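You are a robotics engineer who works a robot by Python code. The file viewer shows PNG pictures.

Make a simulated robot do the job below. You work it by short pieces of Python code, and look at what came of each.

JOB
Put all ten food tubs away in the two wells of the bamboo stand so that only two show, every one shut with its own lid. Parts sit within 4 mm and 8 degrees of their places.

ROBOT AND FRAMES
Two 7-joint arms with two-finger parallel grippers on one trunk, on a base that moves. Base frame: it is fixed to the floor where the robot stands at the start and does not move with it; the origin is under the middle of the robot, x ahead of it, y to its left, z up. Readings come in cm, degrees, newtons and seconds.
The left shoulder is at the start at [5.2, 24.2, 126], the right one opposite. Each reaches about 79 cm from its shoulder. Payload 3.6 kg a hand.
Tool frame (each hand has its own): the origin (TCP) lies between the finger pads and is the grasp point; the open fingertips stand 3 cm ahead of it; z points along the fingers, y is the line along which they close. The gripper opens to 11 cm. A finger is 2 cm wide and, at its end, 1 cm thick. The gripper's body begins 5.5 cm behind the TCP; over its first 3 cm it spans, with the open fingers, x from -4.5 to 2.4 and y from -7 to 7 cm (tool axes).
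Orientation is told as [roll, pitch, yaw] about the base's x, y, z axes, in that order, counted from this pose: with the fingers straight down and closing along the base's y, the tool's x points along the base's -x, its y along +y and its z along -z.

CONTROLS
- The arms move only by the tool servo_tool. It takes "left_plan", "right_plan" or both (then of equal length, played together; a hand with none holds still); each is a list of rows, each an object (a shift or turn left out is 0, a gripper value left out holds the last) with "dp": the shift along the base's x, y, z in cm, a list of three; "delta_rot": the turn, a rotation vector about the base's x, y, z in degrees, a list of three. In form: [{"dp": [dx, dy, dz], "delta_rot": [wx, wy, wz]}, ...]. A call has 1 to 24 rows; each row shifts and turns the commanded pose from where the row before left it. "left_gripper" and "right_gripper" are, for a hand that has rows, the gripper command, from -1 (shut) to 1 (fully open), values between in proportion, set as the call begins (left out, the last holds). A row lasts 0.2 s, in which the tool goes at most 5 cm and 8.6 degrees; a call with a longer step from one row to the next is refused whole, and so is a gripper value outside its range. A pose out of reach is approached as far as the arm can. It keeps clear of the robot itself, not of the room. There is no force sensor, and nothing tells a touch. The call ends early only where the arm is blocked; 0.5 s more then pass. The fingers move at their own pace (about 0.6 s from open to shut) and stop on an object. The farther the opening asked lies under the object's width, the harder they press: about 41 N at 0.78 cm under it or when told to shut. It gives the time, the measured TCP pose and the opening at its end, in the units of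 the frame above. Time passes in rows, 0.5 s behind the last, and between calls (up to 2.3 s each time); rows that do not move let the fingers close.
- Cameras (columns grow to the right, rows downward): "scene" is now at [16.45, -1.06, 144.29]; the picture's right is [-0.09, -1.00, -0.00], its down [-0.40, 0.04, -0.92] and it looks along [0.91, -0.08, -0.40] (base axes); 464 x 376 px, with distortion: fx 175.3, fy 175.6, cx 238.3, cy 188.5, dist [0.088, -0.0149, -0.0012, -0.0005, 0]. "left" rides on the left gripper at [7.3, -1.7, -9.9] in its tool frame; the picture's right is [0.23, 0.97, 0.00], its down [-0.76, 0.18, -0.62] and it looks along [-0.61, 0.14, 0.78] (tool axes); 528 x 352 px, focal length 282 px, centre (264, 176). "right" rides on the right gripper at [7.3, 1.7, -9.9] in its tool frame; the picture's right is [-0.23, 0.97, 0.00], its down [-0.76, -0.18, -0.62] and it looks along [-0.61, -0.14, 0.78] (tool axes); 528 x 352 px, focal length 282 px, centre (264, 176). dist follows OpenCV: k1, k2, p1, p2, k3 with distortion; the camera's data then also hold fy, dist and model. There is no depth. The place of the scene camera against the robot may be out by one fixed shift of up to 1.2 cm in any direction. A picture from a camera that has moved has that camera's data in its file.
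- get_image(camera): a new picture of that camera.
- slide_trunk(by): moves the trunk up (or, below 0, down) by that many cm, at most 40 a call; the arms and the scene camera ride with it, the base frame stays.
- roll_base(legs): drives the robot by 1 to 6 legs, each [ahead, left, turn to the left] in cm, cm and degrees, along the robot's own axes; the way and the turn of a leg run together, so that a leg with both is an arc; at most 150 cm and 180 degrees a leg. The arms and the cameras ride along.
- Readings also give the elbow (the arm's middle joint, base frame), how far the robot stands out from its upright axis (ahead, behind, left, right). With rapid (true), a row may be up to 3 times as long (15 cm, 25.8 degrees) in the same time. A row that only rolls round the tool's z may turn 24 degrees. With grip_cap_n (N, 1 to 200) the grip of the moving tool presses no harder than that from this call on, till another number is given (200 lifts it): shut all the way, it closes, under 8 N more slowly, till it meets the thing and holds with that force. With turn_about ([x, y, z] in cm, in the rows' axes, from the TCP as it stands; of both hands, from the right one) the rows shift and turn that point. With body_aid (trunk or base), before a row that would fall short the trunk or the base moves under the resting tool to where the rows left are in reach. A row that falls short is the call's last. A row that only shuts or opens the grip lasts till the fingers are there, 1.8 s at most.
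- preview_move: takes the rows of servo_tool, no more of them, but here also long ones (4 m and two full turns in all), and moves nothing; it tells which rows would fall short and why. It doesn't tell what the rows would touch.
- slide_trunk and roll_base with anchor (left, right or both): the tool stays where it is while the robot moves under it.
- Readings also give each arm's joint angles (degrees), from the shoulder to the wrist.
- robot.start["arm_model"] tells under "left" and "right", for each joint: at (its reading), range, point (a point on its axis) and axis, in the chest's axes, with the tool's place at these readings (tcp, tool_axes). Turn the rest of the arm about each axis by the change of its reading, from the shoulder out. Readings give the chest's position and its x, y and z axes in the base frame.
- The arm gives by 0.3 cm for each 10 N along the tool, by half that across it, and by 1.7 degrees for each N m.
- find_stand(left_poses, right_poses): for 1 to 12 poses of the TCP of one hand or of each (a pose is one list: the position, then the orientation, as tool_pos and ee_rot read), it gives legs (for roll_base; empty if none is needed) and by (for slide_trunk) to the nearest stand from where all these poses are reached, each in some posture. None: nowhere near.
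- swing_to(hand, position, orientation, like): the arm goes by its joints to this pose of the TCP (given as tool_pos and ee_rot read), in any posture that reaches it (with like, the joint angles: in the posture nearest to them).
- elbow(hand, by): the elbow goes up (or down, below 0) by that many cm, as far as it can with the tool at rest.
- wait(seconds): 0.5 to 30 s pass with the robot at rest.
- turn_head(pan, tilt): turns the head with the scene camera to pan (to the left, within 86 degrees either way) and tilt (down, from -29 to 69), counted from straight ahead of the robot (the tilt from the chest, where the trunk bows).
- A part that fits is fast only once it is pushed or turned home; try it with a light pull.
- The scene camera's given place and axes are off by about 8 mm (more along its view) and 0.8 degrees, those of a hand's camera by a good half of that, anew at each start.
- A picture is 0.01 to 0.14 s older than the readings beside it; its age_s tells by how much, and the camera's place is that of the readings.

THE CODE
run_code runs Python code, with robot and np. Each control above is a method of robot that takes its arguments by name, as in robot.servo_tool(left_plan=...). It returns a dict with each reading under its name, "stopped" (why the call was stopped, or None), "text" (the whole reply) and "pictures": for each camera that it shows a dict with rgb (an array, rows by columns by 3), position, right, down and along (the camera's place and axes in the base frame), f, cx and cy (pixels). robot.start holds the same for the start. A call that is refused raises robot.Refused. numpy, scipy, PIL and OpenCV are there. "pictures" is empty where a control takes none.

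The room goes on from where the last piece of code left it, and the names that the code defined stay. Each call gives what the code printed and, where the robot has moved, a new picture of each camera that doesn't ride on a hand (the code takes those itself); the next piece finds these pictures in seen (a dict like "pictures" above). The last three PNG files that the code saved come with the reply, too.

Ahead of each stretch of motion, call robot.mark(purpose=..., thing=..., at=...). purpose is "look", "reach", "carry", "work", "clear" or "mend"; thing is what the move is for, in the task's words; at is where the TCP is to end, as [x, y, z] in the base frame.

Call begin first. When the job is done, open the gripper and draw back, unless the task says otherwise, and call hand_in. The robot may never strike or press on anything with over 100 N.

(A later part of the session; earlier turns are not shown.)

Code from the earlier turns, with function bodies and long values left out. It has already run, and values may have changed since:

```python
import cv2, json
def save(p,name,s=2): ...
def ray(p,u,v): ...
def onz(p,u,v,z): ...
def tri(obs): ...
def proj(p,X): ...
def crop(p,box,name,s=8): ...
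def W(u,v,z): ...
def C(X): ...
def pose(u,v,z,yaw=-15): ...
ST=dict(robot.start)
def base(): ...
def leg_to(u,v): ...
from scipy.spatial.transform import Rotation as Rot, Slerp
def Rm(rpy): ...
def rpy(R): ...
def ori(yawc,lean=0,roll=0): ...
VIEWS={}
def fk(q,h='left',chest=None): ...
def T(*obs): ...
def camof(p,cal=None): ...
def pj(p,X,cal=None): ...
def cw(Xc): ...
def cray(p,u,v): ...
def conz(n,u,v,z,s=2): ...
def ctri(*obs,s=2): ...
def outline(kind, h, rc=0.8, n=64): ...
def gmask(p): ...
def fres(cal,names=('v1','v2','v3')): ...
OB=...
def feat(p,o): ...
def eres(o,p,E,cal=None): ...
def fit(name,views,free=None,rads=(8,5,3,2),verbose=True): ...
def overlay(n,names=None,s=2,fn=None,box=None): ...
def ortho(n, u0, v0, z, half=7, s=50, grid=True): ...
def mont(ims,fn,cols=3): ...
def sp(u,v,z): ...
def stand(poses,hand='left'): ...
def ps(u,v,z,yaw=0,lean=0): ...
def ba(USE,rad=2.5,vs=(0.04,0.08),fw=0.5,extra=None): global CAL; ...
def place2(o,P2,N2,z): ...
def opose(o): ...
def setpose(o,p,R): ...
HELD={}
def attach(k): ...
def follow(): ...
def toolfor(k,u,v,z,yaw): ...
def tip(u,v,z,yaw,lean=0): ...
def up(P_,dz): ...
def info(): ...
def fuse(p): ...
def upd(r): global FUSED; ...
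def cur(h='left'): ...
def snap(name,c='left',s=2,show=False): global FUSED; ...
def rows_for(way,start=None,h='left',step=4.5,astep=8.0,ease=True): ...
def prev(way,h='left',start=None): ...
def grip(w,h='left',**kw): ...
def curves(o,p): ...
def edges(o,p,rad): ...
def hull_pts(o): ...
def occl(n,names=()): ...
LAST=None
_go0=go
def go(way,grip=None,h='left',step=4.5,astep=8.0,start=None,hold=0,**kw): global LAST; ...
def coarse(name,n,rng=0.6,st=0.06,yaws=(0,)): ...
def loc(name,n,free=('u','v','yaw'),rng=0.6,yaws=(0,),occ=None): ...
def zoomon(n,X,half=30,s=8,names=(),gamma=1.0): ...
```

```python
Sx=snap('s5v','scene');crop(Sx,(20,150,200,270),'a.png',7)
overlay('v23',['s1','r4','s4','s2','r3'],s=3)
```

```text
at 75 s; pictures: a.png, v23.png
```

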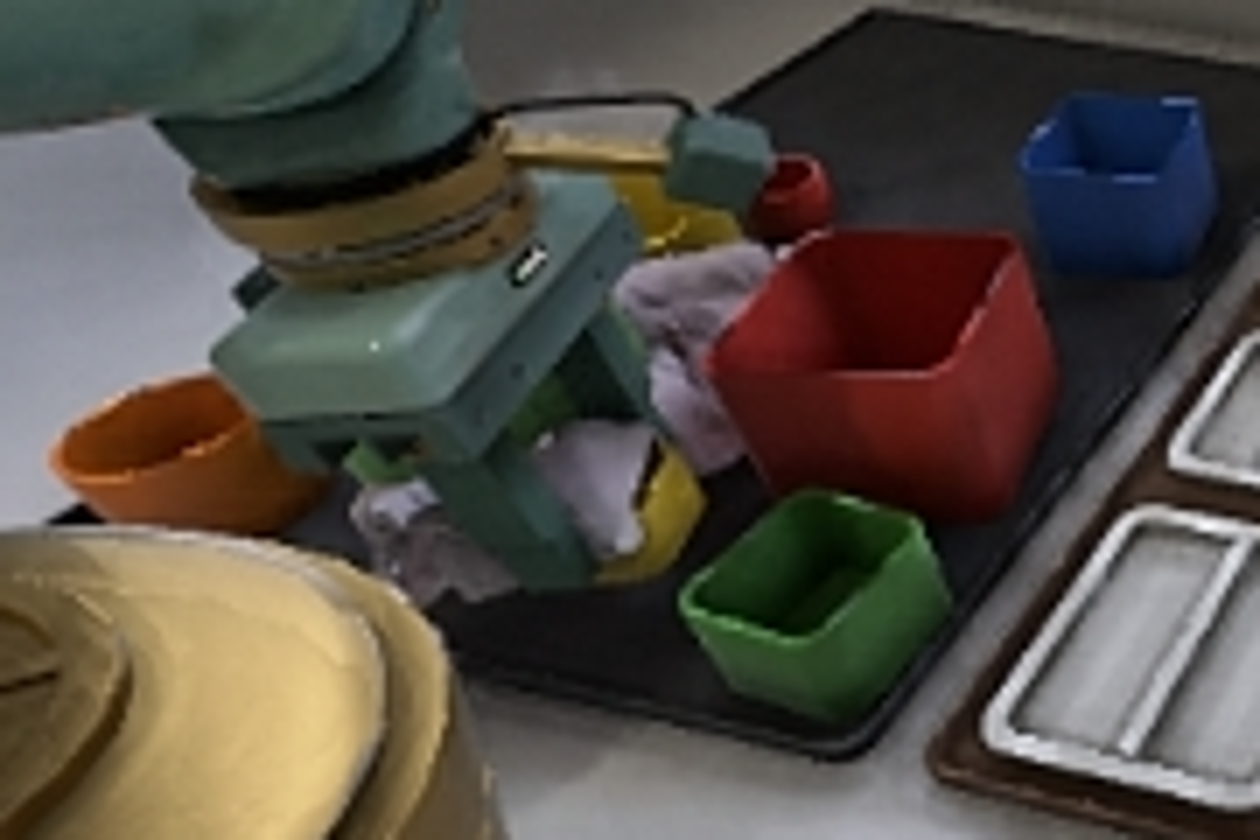

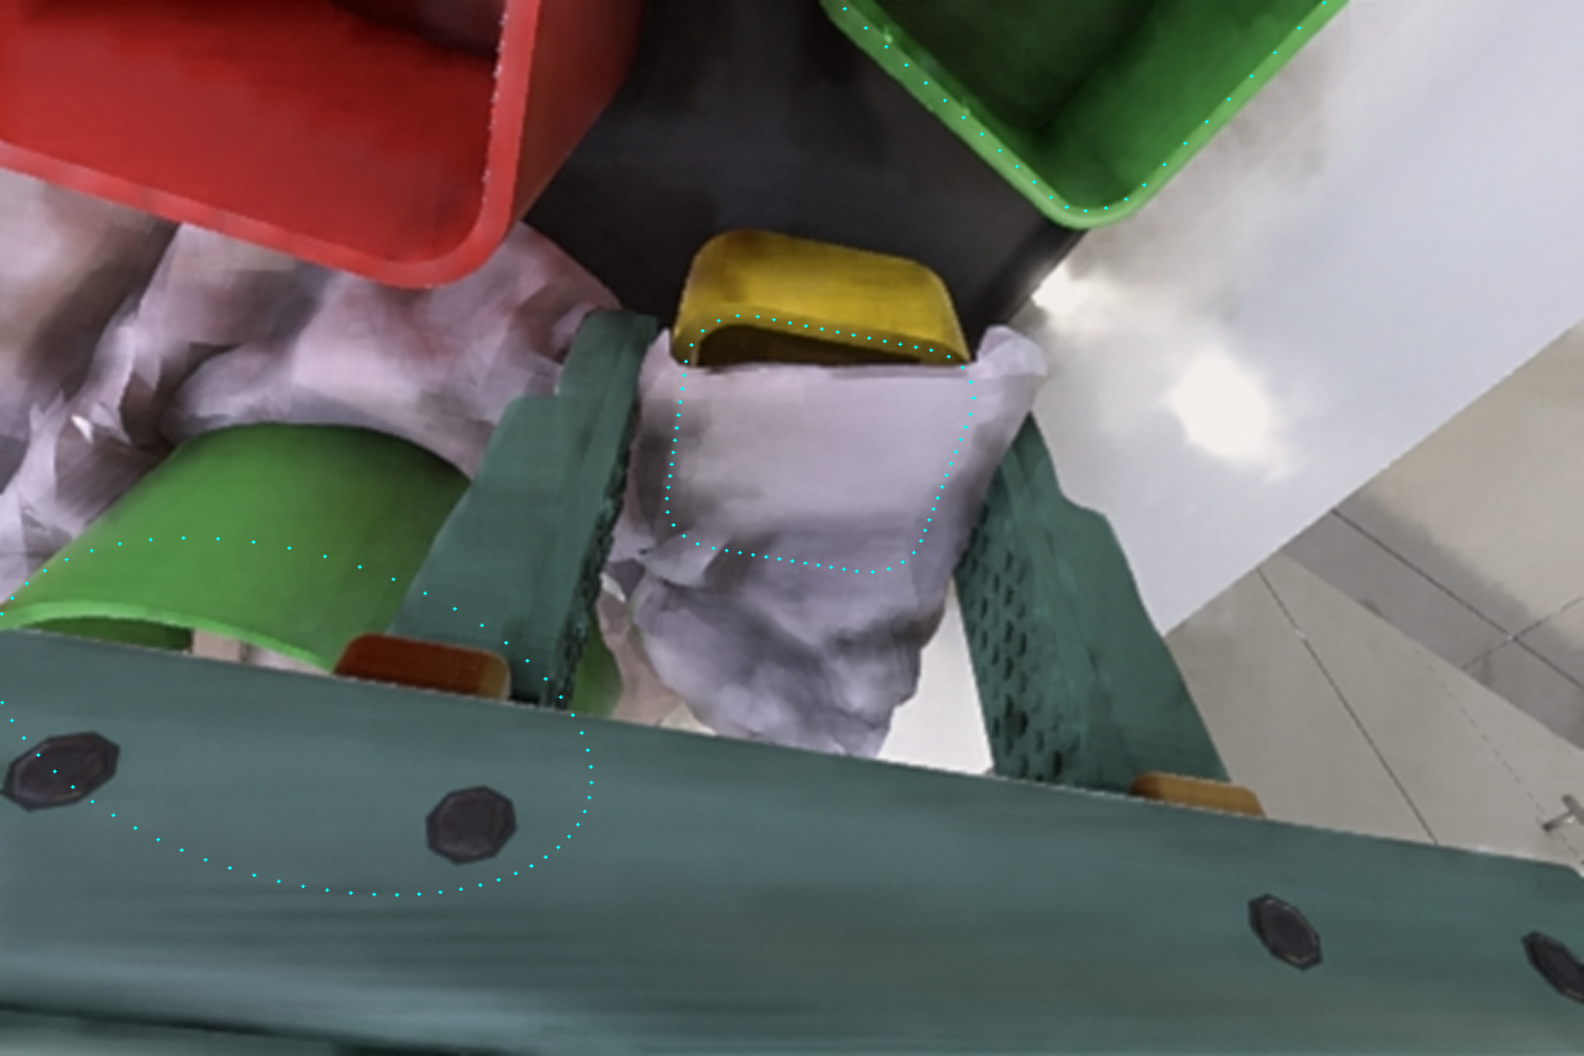

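```python
robot.mark(purpose='mend',thing='smallest square tub',at=tip(76.83,28.25,97,109.5)[0].tolist())
go([tip(76.83,28.25,86.75,109.5)],step=1.5);snap('v24');grip(6.4);HELD.clear();OB['s1'].update(z=88.2,tu=0,tv=0)
go([tip(76.83,28.25,96.5,109.5)],step=2.5,hold=1);snap('v25');overlay('v25',s=3)
Sx=snap('s6v','scene');crop(Sx,(20,150,200,270),'a.png',7)
OB['t']=dict(OB['r4'],tu=0,tv=0);loc('t','v25',free=('u','v','z','tu','tv'),rng=1.0);OB.pop('t');
```

```text
at [76.91 28.28 89.75] err [0.08 0.03 0.  ] 0.25 w 4.92 t 76.5
grip 6.41 [76.94 28.27 89.71] [-0.2, 0.0, 94.6]
at [76.87 28.24 99.66] err [ 0.04 -0.01  0.16] 0.25 w 6.41 t 83.4
t {'u': 80.49, 'v': 36.93, 'z': 94.16, 'tu': 0.31, 'tv': 0.07} moved [-0.59 -0.18 -0.03] 33 0.13
at 83 s; pictures: scene, v25.png, a.png
```

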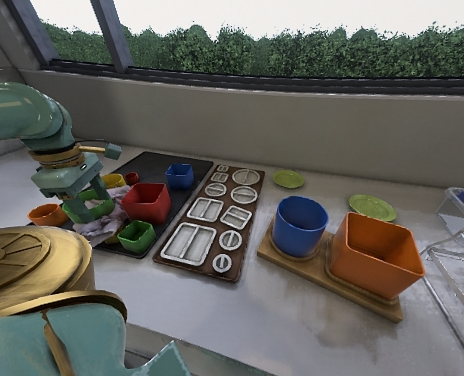

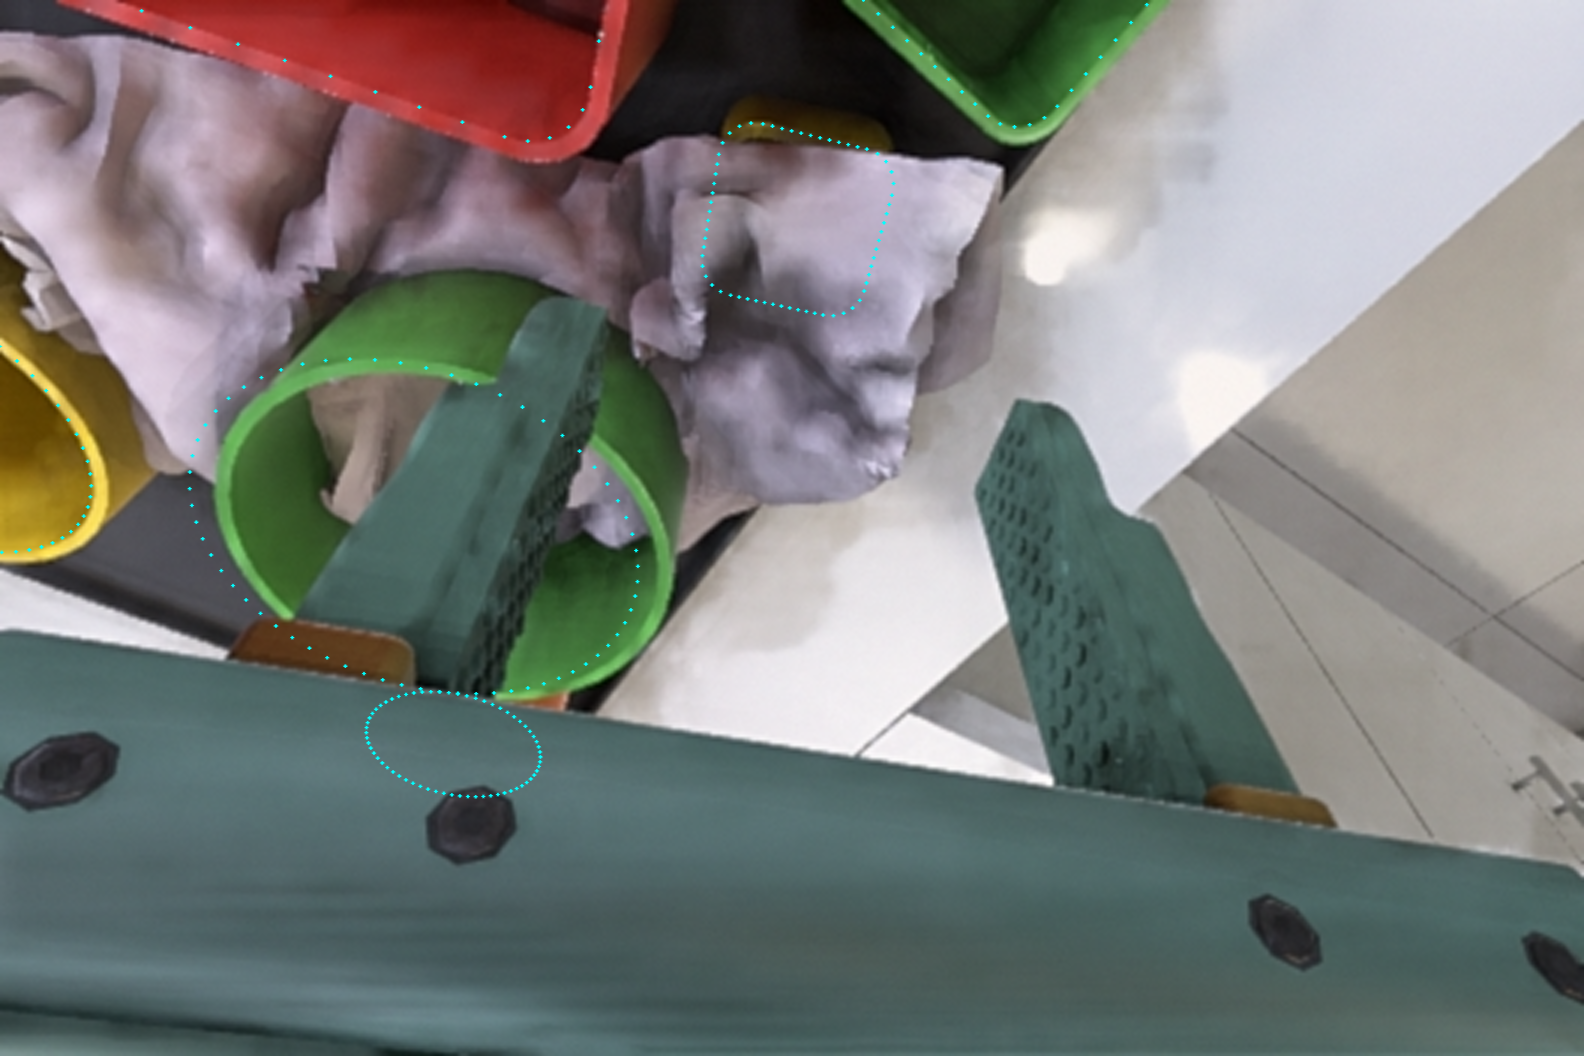

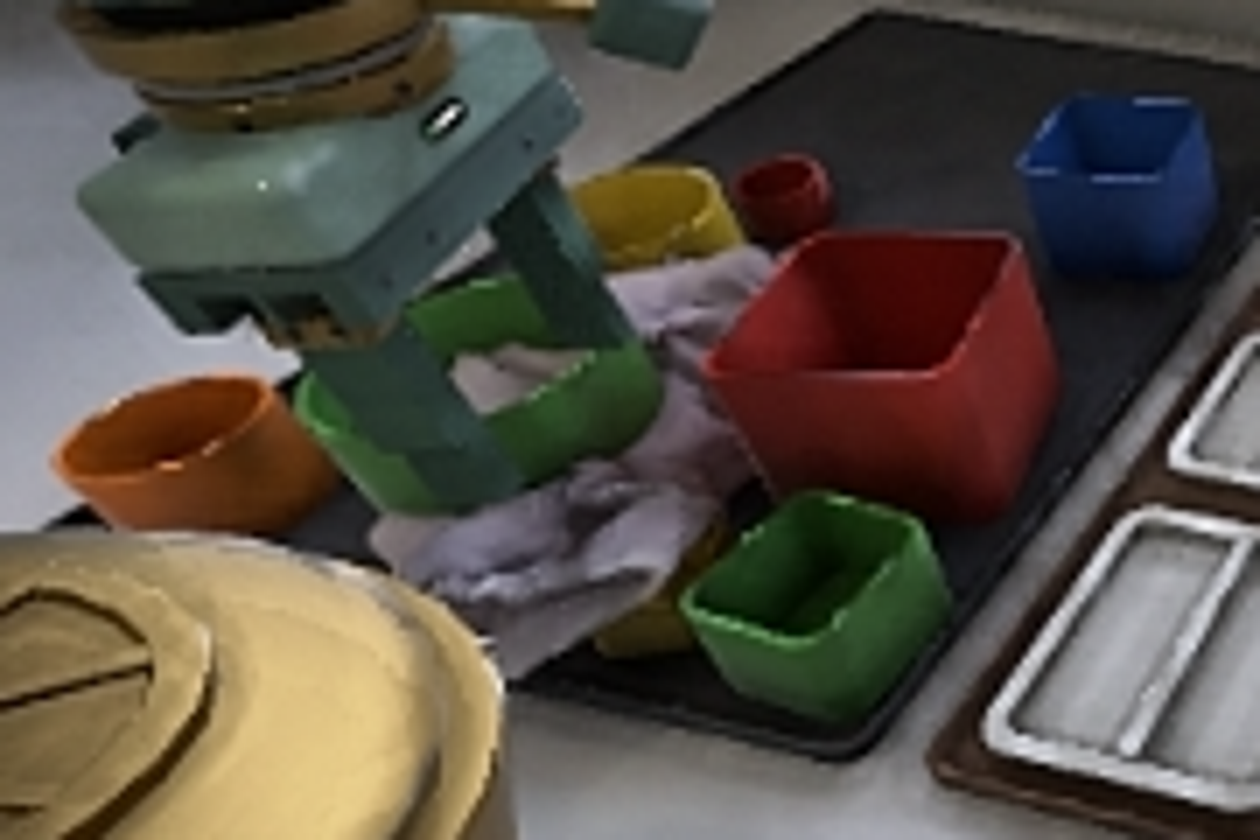

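```python
OB['r4'].update(u=80.49,v=36.93)
robot.mark(purpose='look',thing='cloth caught in the green round tub',at=W(83,39,103).tolist())
A=(W(83,37,103),ori(40,-8));B=(W(86,37,102),ori(-35,-5))
print(prev([A,B]))
go([A],grip=11,hold=1);info();snap('v26',show=True,s=3)
```

```text
every row is in reach
at [ 82.89  37.12 102.9 ] err [-0.11  0.12 -0.1 ] 0.21 w 11.0 t 86.2
q [91.9, 122.9, -70.3, 93.2, 152.9, -136.0, 94.3] elbow [ 56.62  36.94 116.  ] trunk -13.1
at 86 s; pictures: scene, v26.png
```

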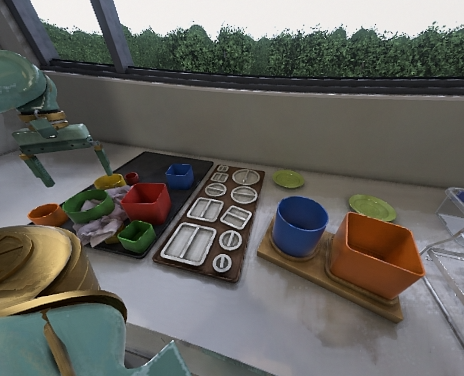

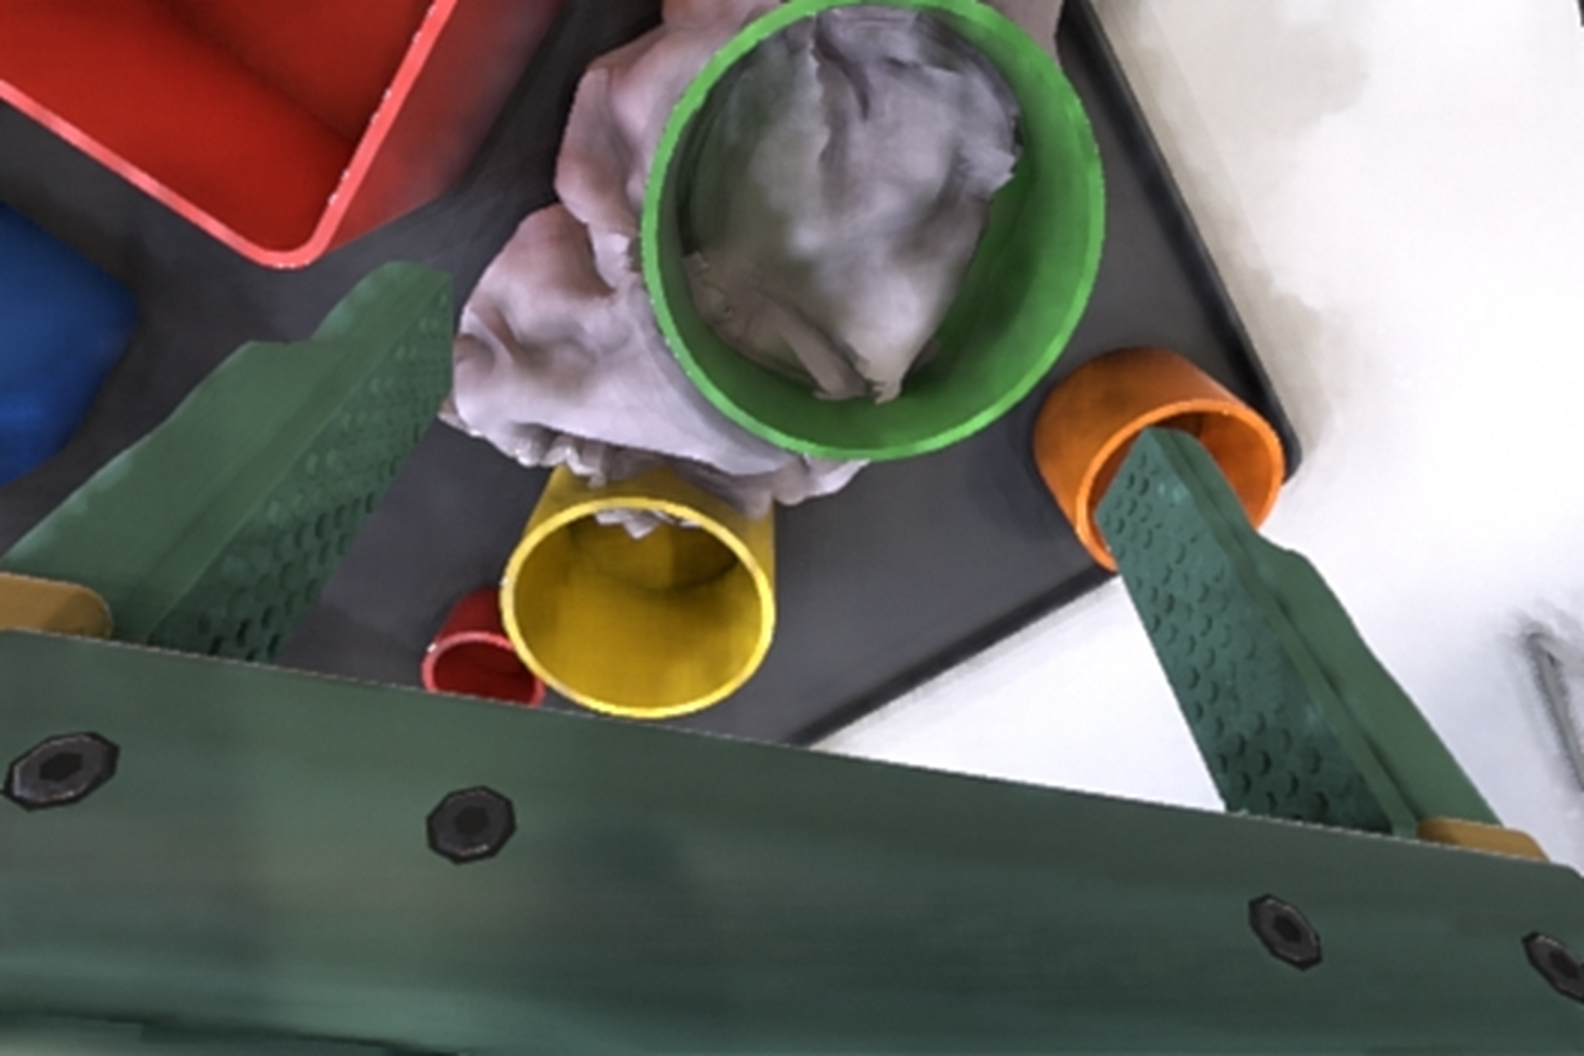

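```python
print(conz('v26',850,200,90.5,3),conz('v26',880,400,89.5,3),conz('v26',1015,150,89.5,3))
print(ctri(('v26',880,398),('v25',325,495),s=3))
loc('r4','v26');loc('r3','v26');loc('r2','v26')
o=OB['r4'];G=tip(o['u']+0.1,o['v']-0.3,88.0,40)
robot.mark(purpose='reach',thing='cloth caught in the green round tub',at=G[0].tolist())
go([up(G,7.5)],grip=3.6);go([up(G,3)],step=2.5);snap('v27');
for dz in(1.5,0):
    go([up(G,dz)],step=1.5,start=LAST)
    if cur()[0][2]-LAST[0][2]>0.35: print('held up');break
grip(0,grip_cap_n=30);snap('v28');overlay('v27',['r4','r3']);overlay('v28',['r4','r3'])
```

```text
[80.48 36.37 90.5 ] [82.97 41.62 89.5 ] [76.49 38.1  89.5 ]
(array([83.61, 41.71, 89.1 ]), [0.61, 0.61])
r4 {'u': 80.59, 'v': 36.88, 'z': 94.19} moved [ 0.1  -0.05  0.  ] 56 0.19
r3 {'u': 92.14, 'v': 41.85, 'z': 92.19} moved [-0.11  0.07  0.  ] 53 0.09
r2 {'u': 77.36, 'v': 49.47, 'z': 90.21} moved [-0.09  0.06  0.  ] 33 0.11
at [80.86 36.5  98.4 ] err [ 0.16 -0.08 -0.1 ] 0.2 w 9.78 t 87.2
STOPPED stopped in row 4 (left hand): the arm was blocked; the commanded pose is now the measured one clock: 88.8
left_tool_pos: [87.77, 14.48, 97.32]
left_ee_rot: [0.3, -0.8, 24.6]
left_gripper_width: 8.98
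left_joint angles: [105.7, 130.5, -83.3, 107.0, 132.8, -123.8, 89.3]
left_elbow: [59.94, 22.2, 111.35]
right_tool_pos: [32.87, -75.99, 99.92]
right_ee_rot: [0.0, 0.0, -45.3]
right_gripper_width: 11.0
right_joint angles: [88.4, 77.8, -61.6, 117.6, 143.0, -132.2, 88.2]
right_elbow: [5.12, -70.16, 111.62]
left joints allow a turn about the tool's z of: [290.0, -140.0]
trunk travel left (down, up): [-24.3, 52.0]
robot x, y, heading: [30.42, -18.98, -45.6]
stands out: [47.0, 30.6, 69.2, 61.1]
chest position: [35.98, -24.32, 112.64]
chest axes: [[0.688, -0.6954, -0.2075], [0.711, 0.7032, 0.0005], [0.1456, -0.1478, 0.9782]]
head pan, tilt: [44.9, 38.0]
stopped in row 4 (left hand): the arm was blocked; the commanded pose is now the measured one
at [81.03 36.7  97.32] err [0.34 0.12 3.32] 0.94 w 8.98 t 88.8
at [80.95 36.55 97.06] err [ 0.26 -0.04  4.56] 2.41 w 8.99 t 89.7
held up
grip 8.93 [80.96 36.52 97.02] [2.3, -1.8, 24.6]
at 90 s; pictures: scene, v27.png, v28.png
```

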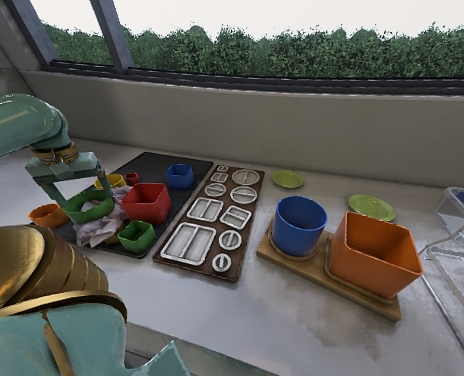

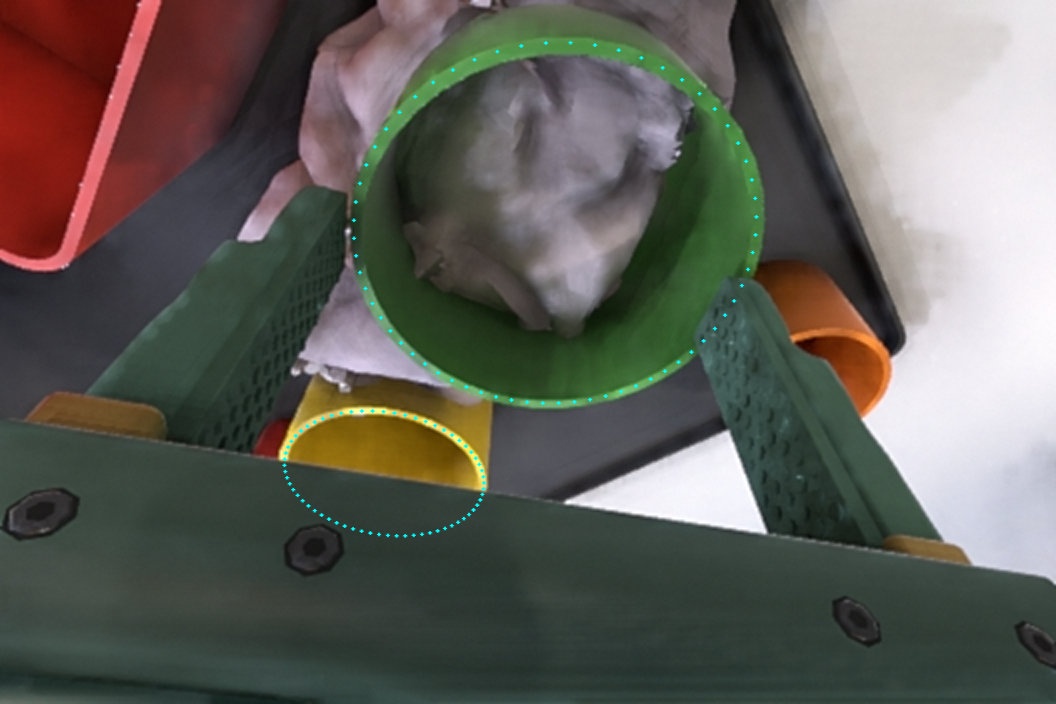

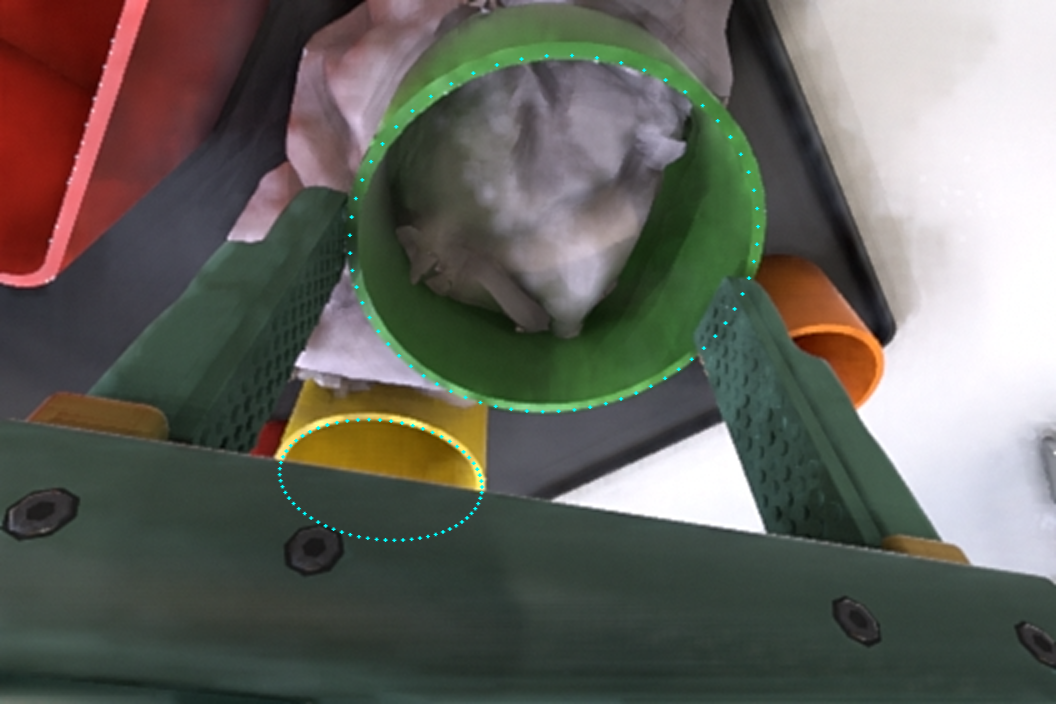

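```python
class Halt(Exception): pass
def go(way,grip=None,h='left',step=4.5,astep=8.0,start=None,hold=0,**kw):
    global LAST
    if grip is not None and 'grip_cap_n' not in kw: kw['grip_cap_n']=200
    r=_go0(way,grip,h,step,astep,start,hold,**kw)
    LAST=(np.array(way[-1][0],float),way[-1][1])
    if r.get('stopped') or 'out of reach' in r['text']: LAST=cur(h); raise Halt('stopped')
    if grip is not None and grip>0 and abs(ST[h+'_gripper_width']-grip)>0.25: raise Halt('opening not reached')
    return r
robot.mark(purpose='mend',thing='cloth caught in the green round tub',at=up(G,7.5)[0].tolist())
upd(robot.servo_tool(left_plan=[{'dp':[0,0,1.5]},{'dp':[0,0,1.2]}],left_gripper=9/5.5-1,grip_cap_n=200))
print(C(cur()[0]),ST['left_ee_rot'],ST['left_gripper_width'])
grip(3.6,grip_cap_n=200);snap('v29');loc('r4','v29');overlay('v29',['r4','r3'])
```

```text
[81.06 36.65 98.61] [-0.2, -0.6, 25.0] 8.96
grip 3.53 [80.98 36.76 98.54] [-0.2, -0.6, 25.0]
r4 {'u': 80.57, 'v': 36.84, 'z': 94.19} moved [-0.02 -0.04  0.  ] 46 0.18
at 93 s; pictures: scene, v29.png
```

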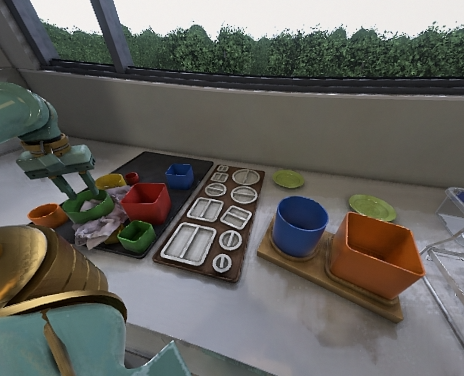

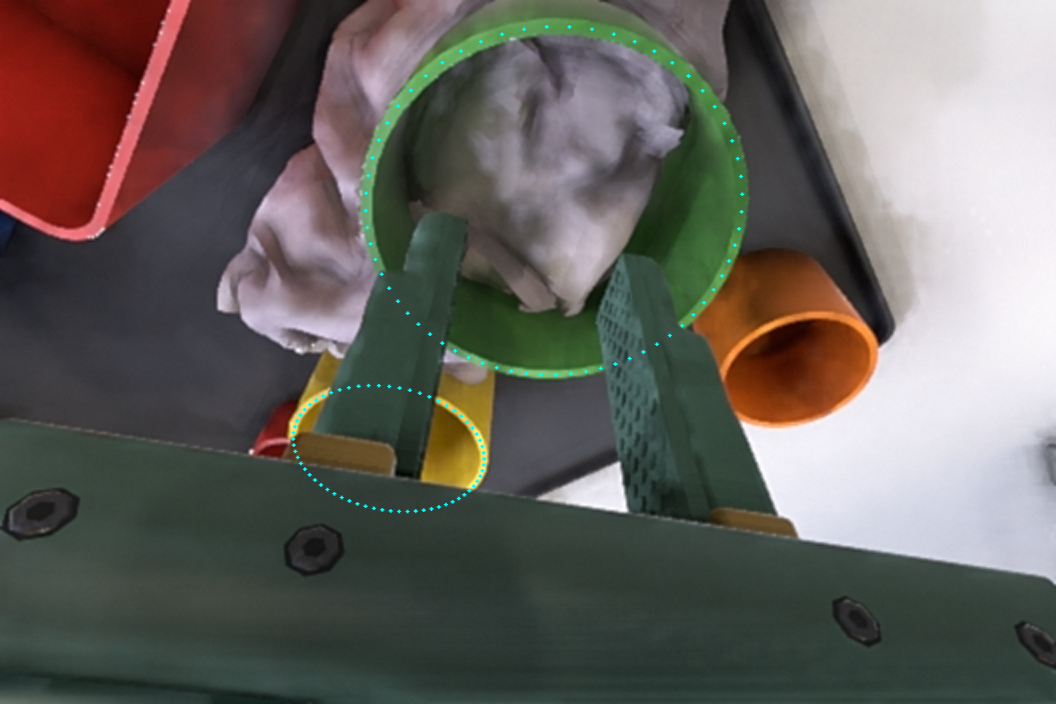

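```python
robot.mark(purpose='reach',thing='cloth caught in the green round tub',at=G[0].tolist())
go([up(G,3)],step=2.5)
for dz in(1.5,0):
    go([up(G,dz)],step=1.5,start=LAST)
    if cur()[0][2]-LAST[0][2]>0.35: print('held up');break
grip(0);snap('v30');overlay('v30',['r4','r3'])
robot.mark(purpose='work',thing='cloth caught in the green round tub',at=up(G,2.5)[0].tolist())
go([up(LAST,2.5)],start=LAST,step=1.0);snap('v31');overlay('v31',['r4','r3'])
Sx=snap('s7v','scene');crop(Sx,(20,150,200,270),'a.png',7)
```

```text
at [80.73 36.65 93.97] err [ 0.04  0.07 -0.03] 0.17 w 3.53 t 93.8
at [80.76 36.51 92.54] err [ 0.07 -0.08  0.04] 0.17 w 3.53 t 94.8
at [80.66 36.53 91.05] err [-0.03 -0.05  0.05] 0.33 w 3.54 t 95.9
grip 0.34 [80.67 36.49 91.01] [0.3, -0.2, 24.6]
at [80.6  36.7  93.36] err [-0.1   0.12 -0.14] 0.57 w 0.33 t 98.4
at 98 s; pictures: scene, v30.png, v31.png, a.png
```

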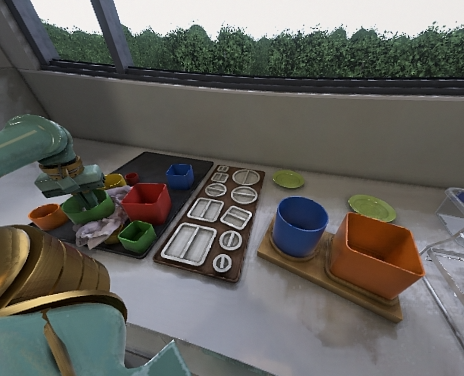

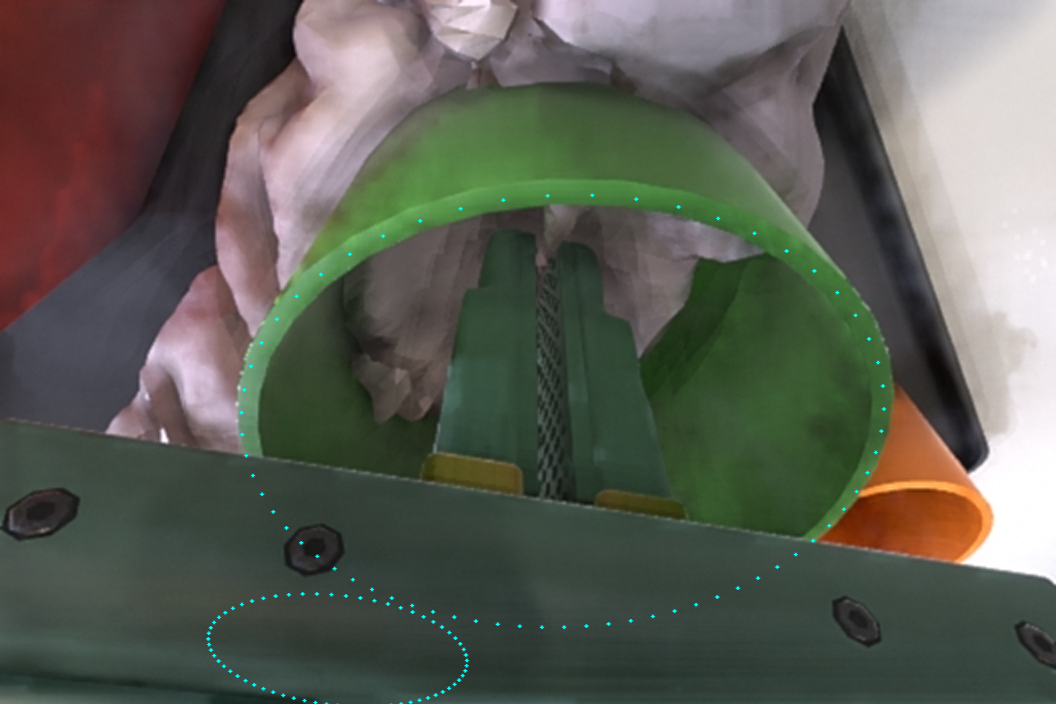

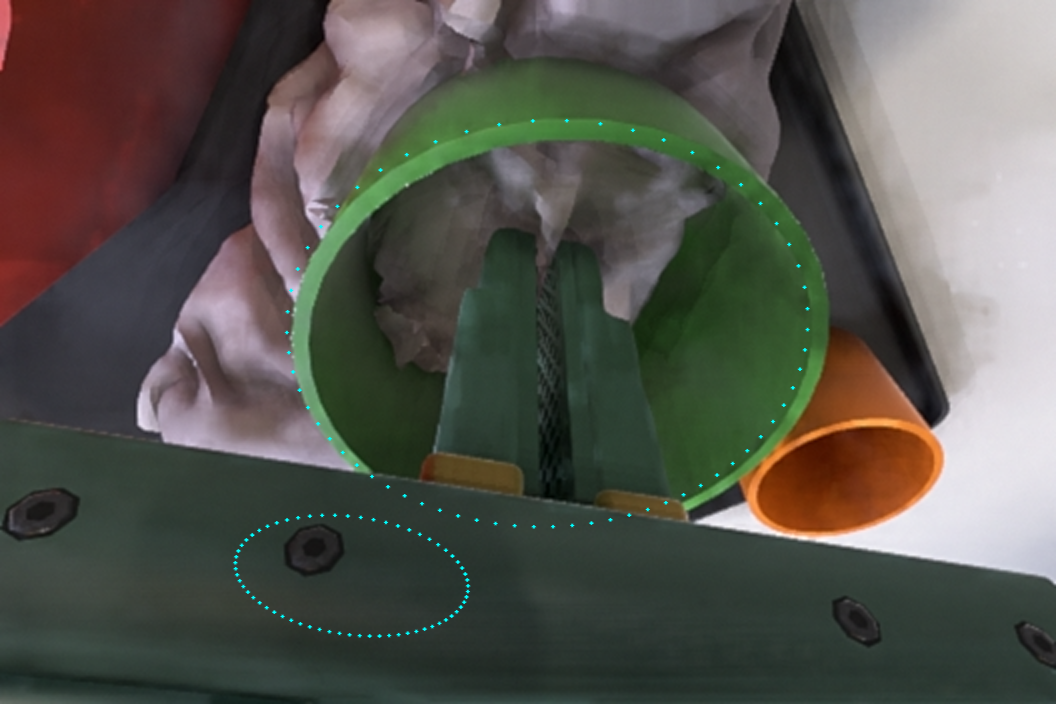

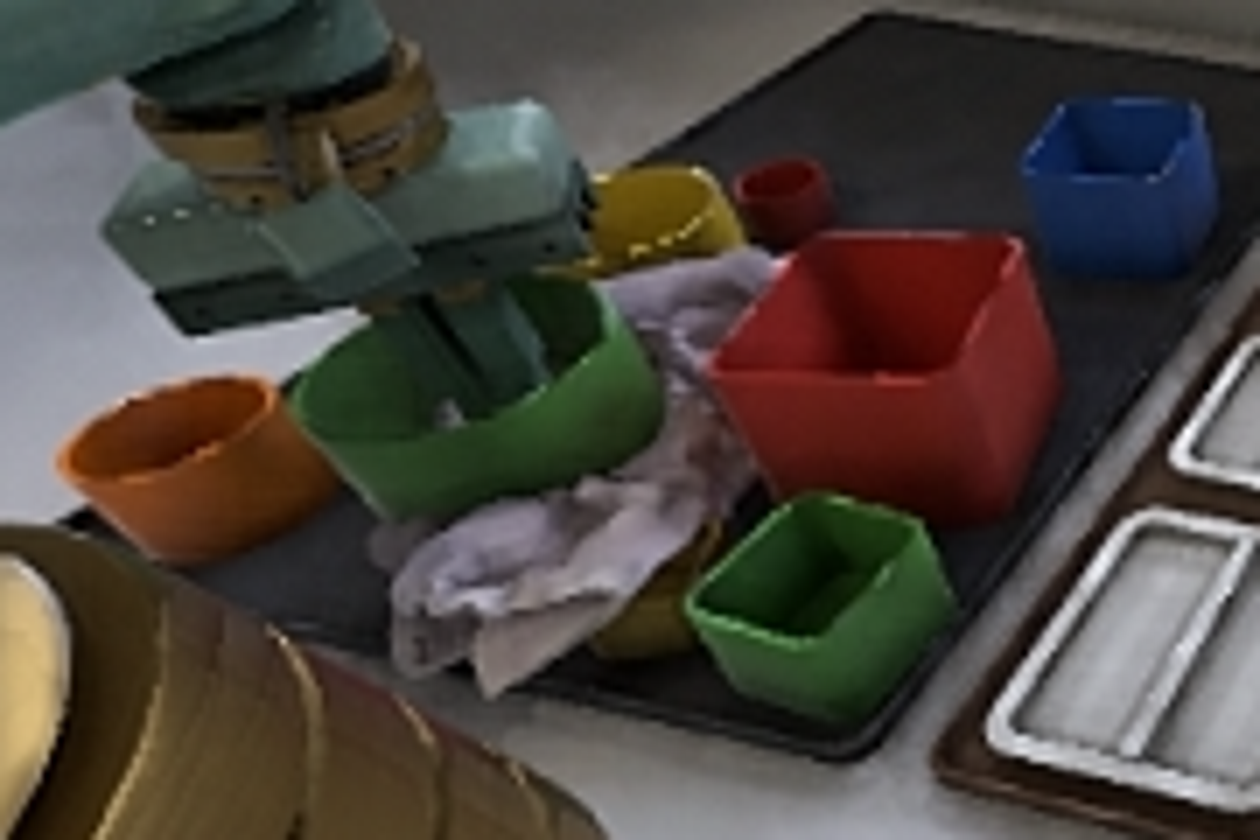

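```python
go([up(LAST,2.5)],start=LAST,step=0.8);snap('v32');overlay('v32',['r4','r3'])
OB['t']=dict(OB['r4'],tu=0,tv=0);loc('t','v32',free=('u','v','z','tu','tv'),rng=1.0)
Sx=snap('s8v','scene');crop(Sx,(20,150,200,270),'a.png',7)
```

```text
at [80.72 36.59 95.81] err [ 0.03  0.01 -0.19] 0.51 w 0.33 t 99.8
t {'u': 80.73, 'v': 36.0, 'z': 94.1, 'tu': -0.28, 'tv': -0.06} moved [ 0.16 -0.84 -0.09] 24 0.62
at 100 s; pictures: scene, v32.png, a.png
```

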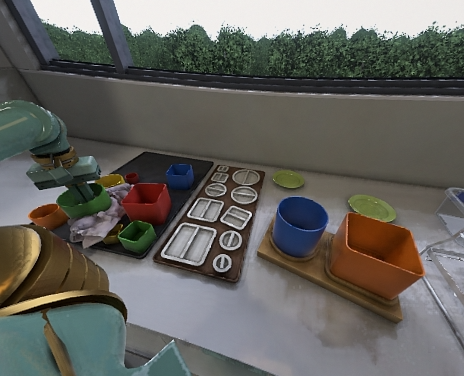

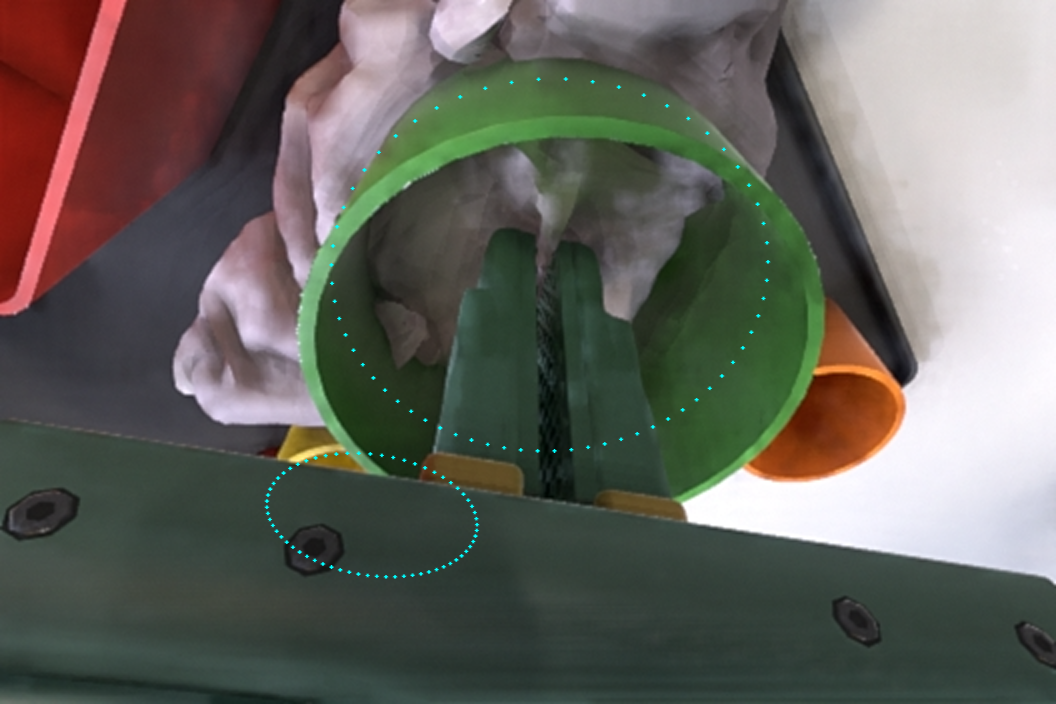

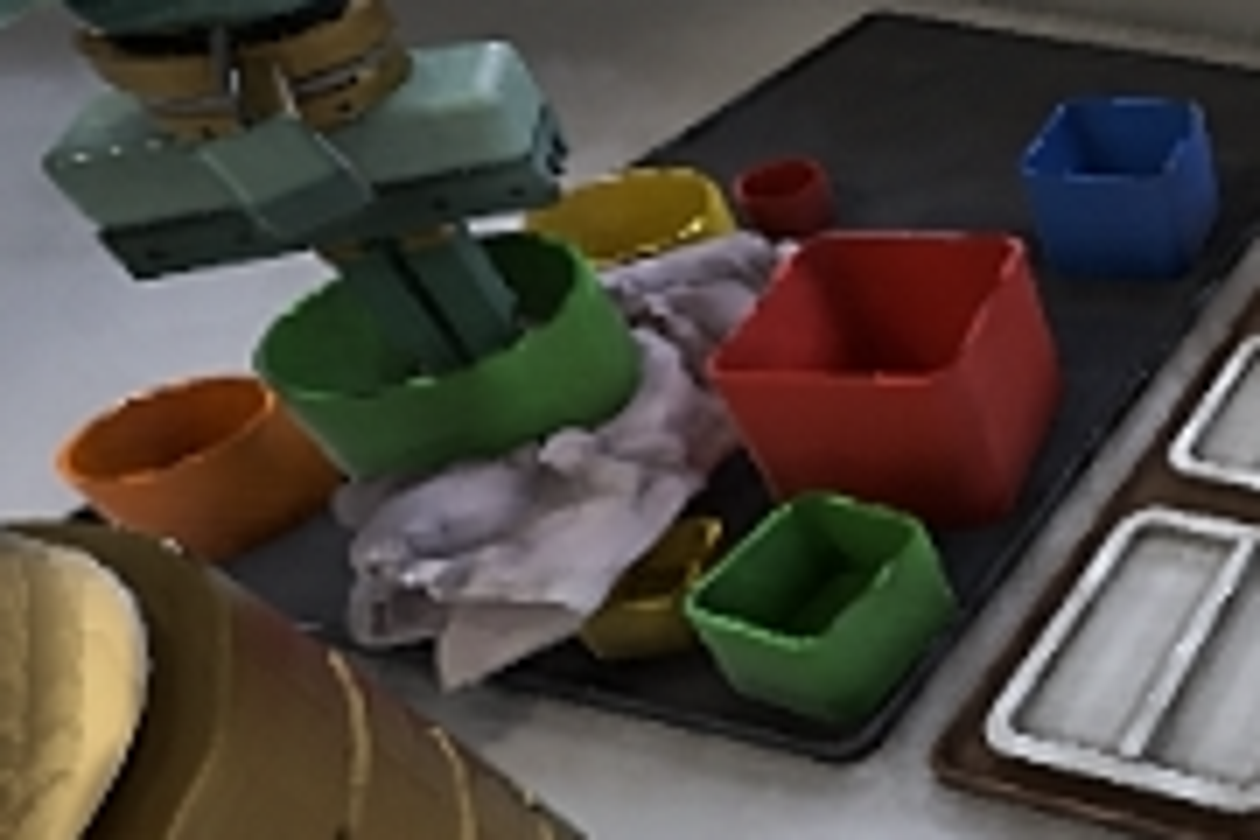

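```python
OB['r4'].update(z=96.6,tu=0,tv=0);loc('r4','v32',free=('u','v','z','tu','tv'),rng=1.0);attach('r4')
go([(LAST[0]+W(-2.0,-0.6,2.0),LAST[1])],start=LAST,step=0.8);snap('v33');overlay('v33',['r4','r3'])
Sx=snap('s9v','scene');crop(Sx,(20,150,200,270),'a.png',7)
```

```text
r4 {'u': 80.5, 'v': 37.03, 'z': 96.49, 'tu': -0.16, 'tv': -1.08} moved [-0.07  0.19 -0.11] 43 0.12
at [78.77 35.98 97.98] err [ 0.08  0.   -0.02] 0.54 w 0.33 t 101.3
at 101 s; pictures: scene, v33.png, a.png
```

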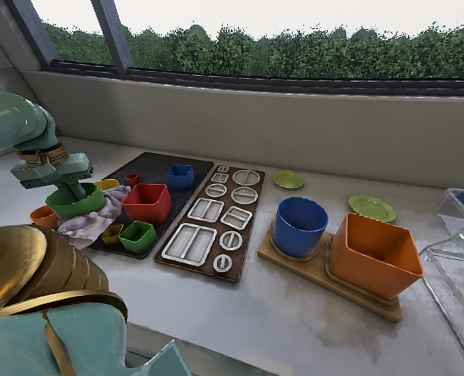

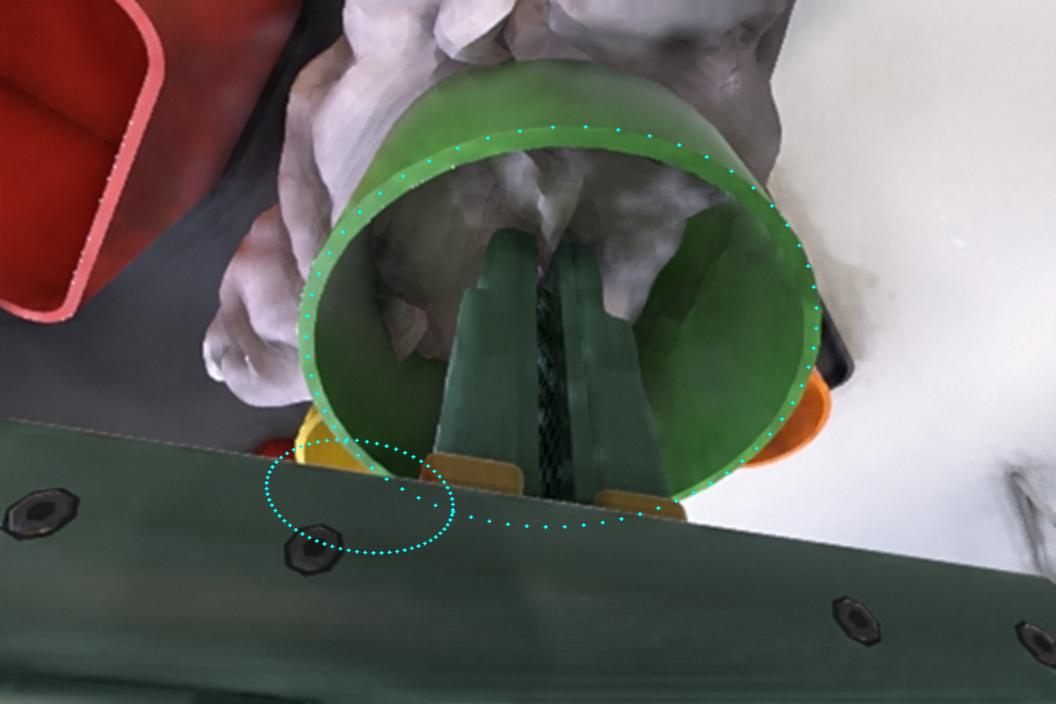

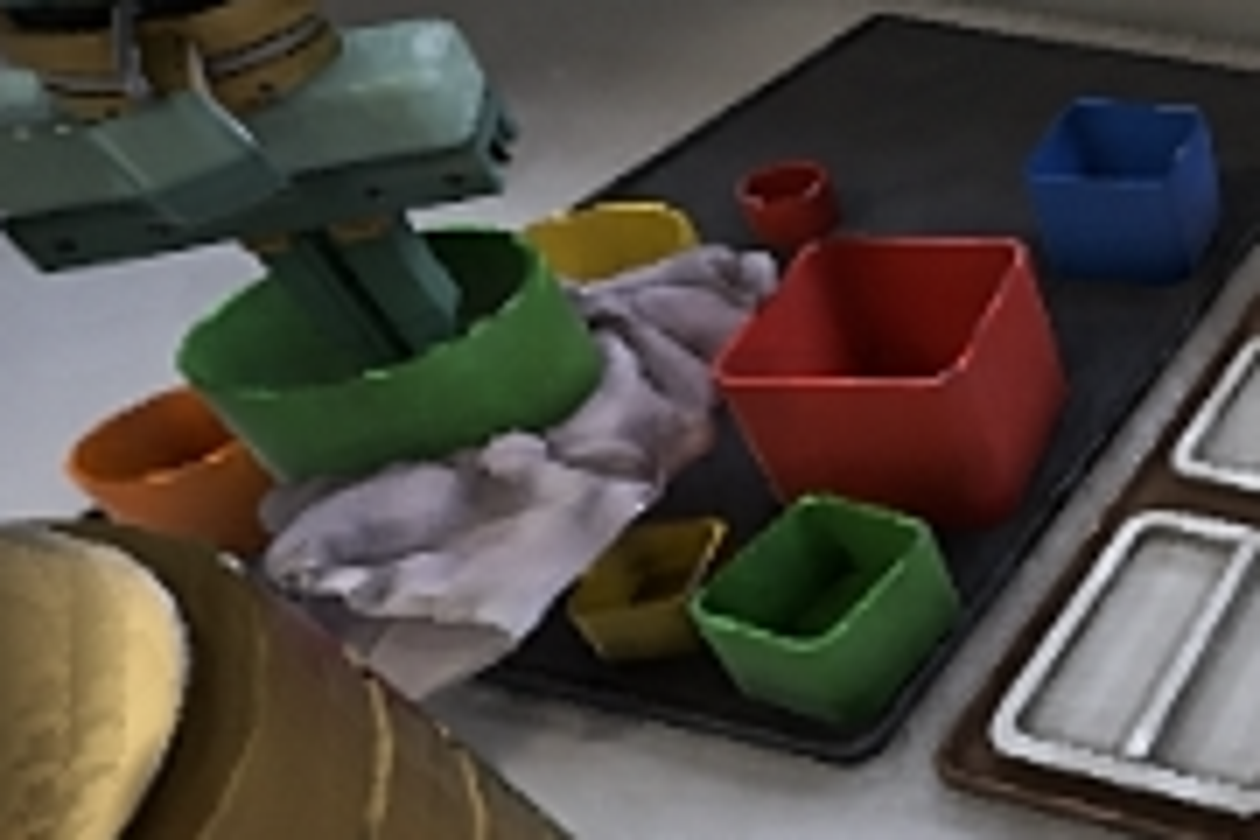

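```python
loc('r4','v33',free=('u','v','z','tu','tv'),rng=0.6);attach('r4')
Rz=lambda a: Rot.from_euler('z',a,degrees=True).as_matrix()
dz=OB['r4']['z']-94.2
T1=(LAST[0]+W(0,2.8,-1.0),Rz(-25)@LAST[1]);T2=up(T1,1.0-dz)
robot.mark(purpose='carry',thing='cloth caught in the green round tub',at=T2[0].tolist())
go([T1,T2],start=LAST,step=1.0,astep=4,hold=1);snap('v34');loc('r4','v34',free=('u','v','z','tu','tv'),rng=0.6);overlay('v34',['r4','r3'])
Sx=snap('s10v','scene');crop(Sx,(20,150,200,270),'a.png',7)
```

```text
r4 {'u': 78.59, 'v': 36.52, 'z': 98.58, 'tu': -0.53, 'tv': 0.39, 'yaw': -0.03} moved [ 0.12  0.05 -0.04] 43 0.14
at [78.7  38.84 93.48] err [ 0.01  0.06 -0.14] 0.37 w 0.33 t 104.2
r4 {'u': 78.43, 'v': 39.08, 'z': 94.51, 'tu': 1.91, 'tv': -3.61, 'yaw': -24.8} moved [-0.4  -0.22  0.37] 43 0.13
at 104 s; pictures: scene, v34.png, a.png
```

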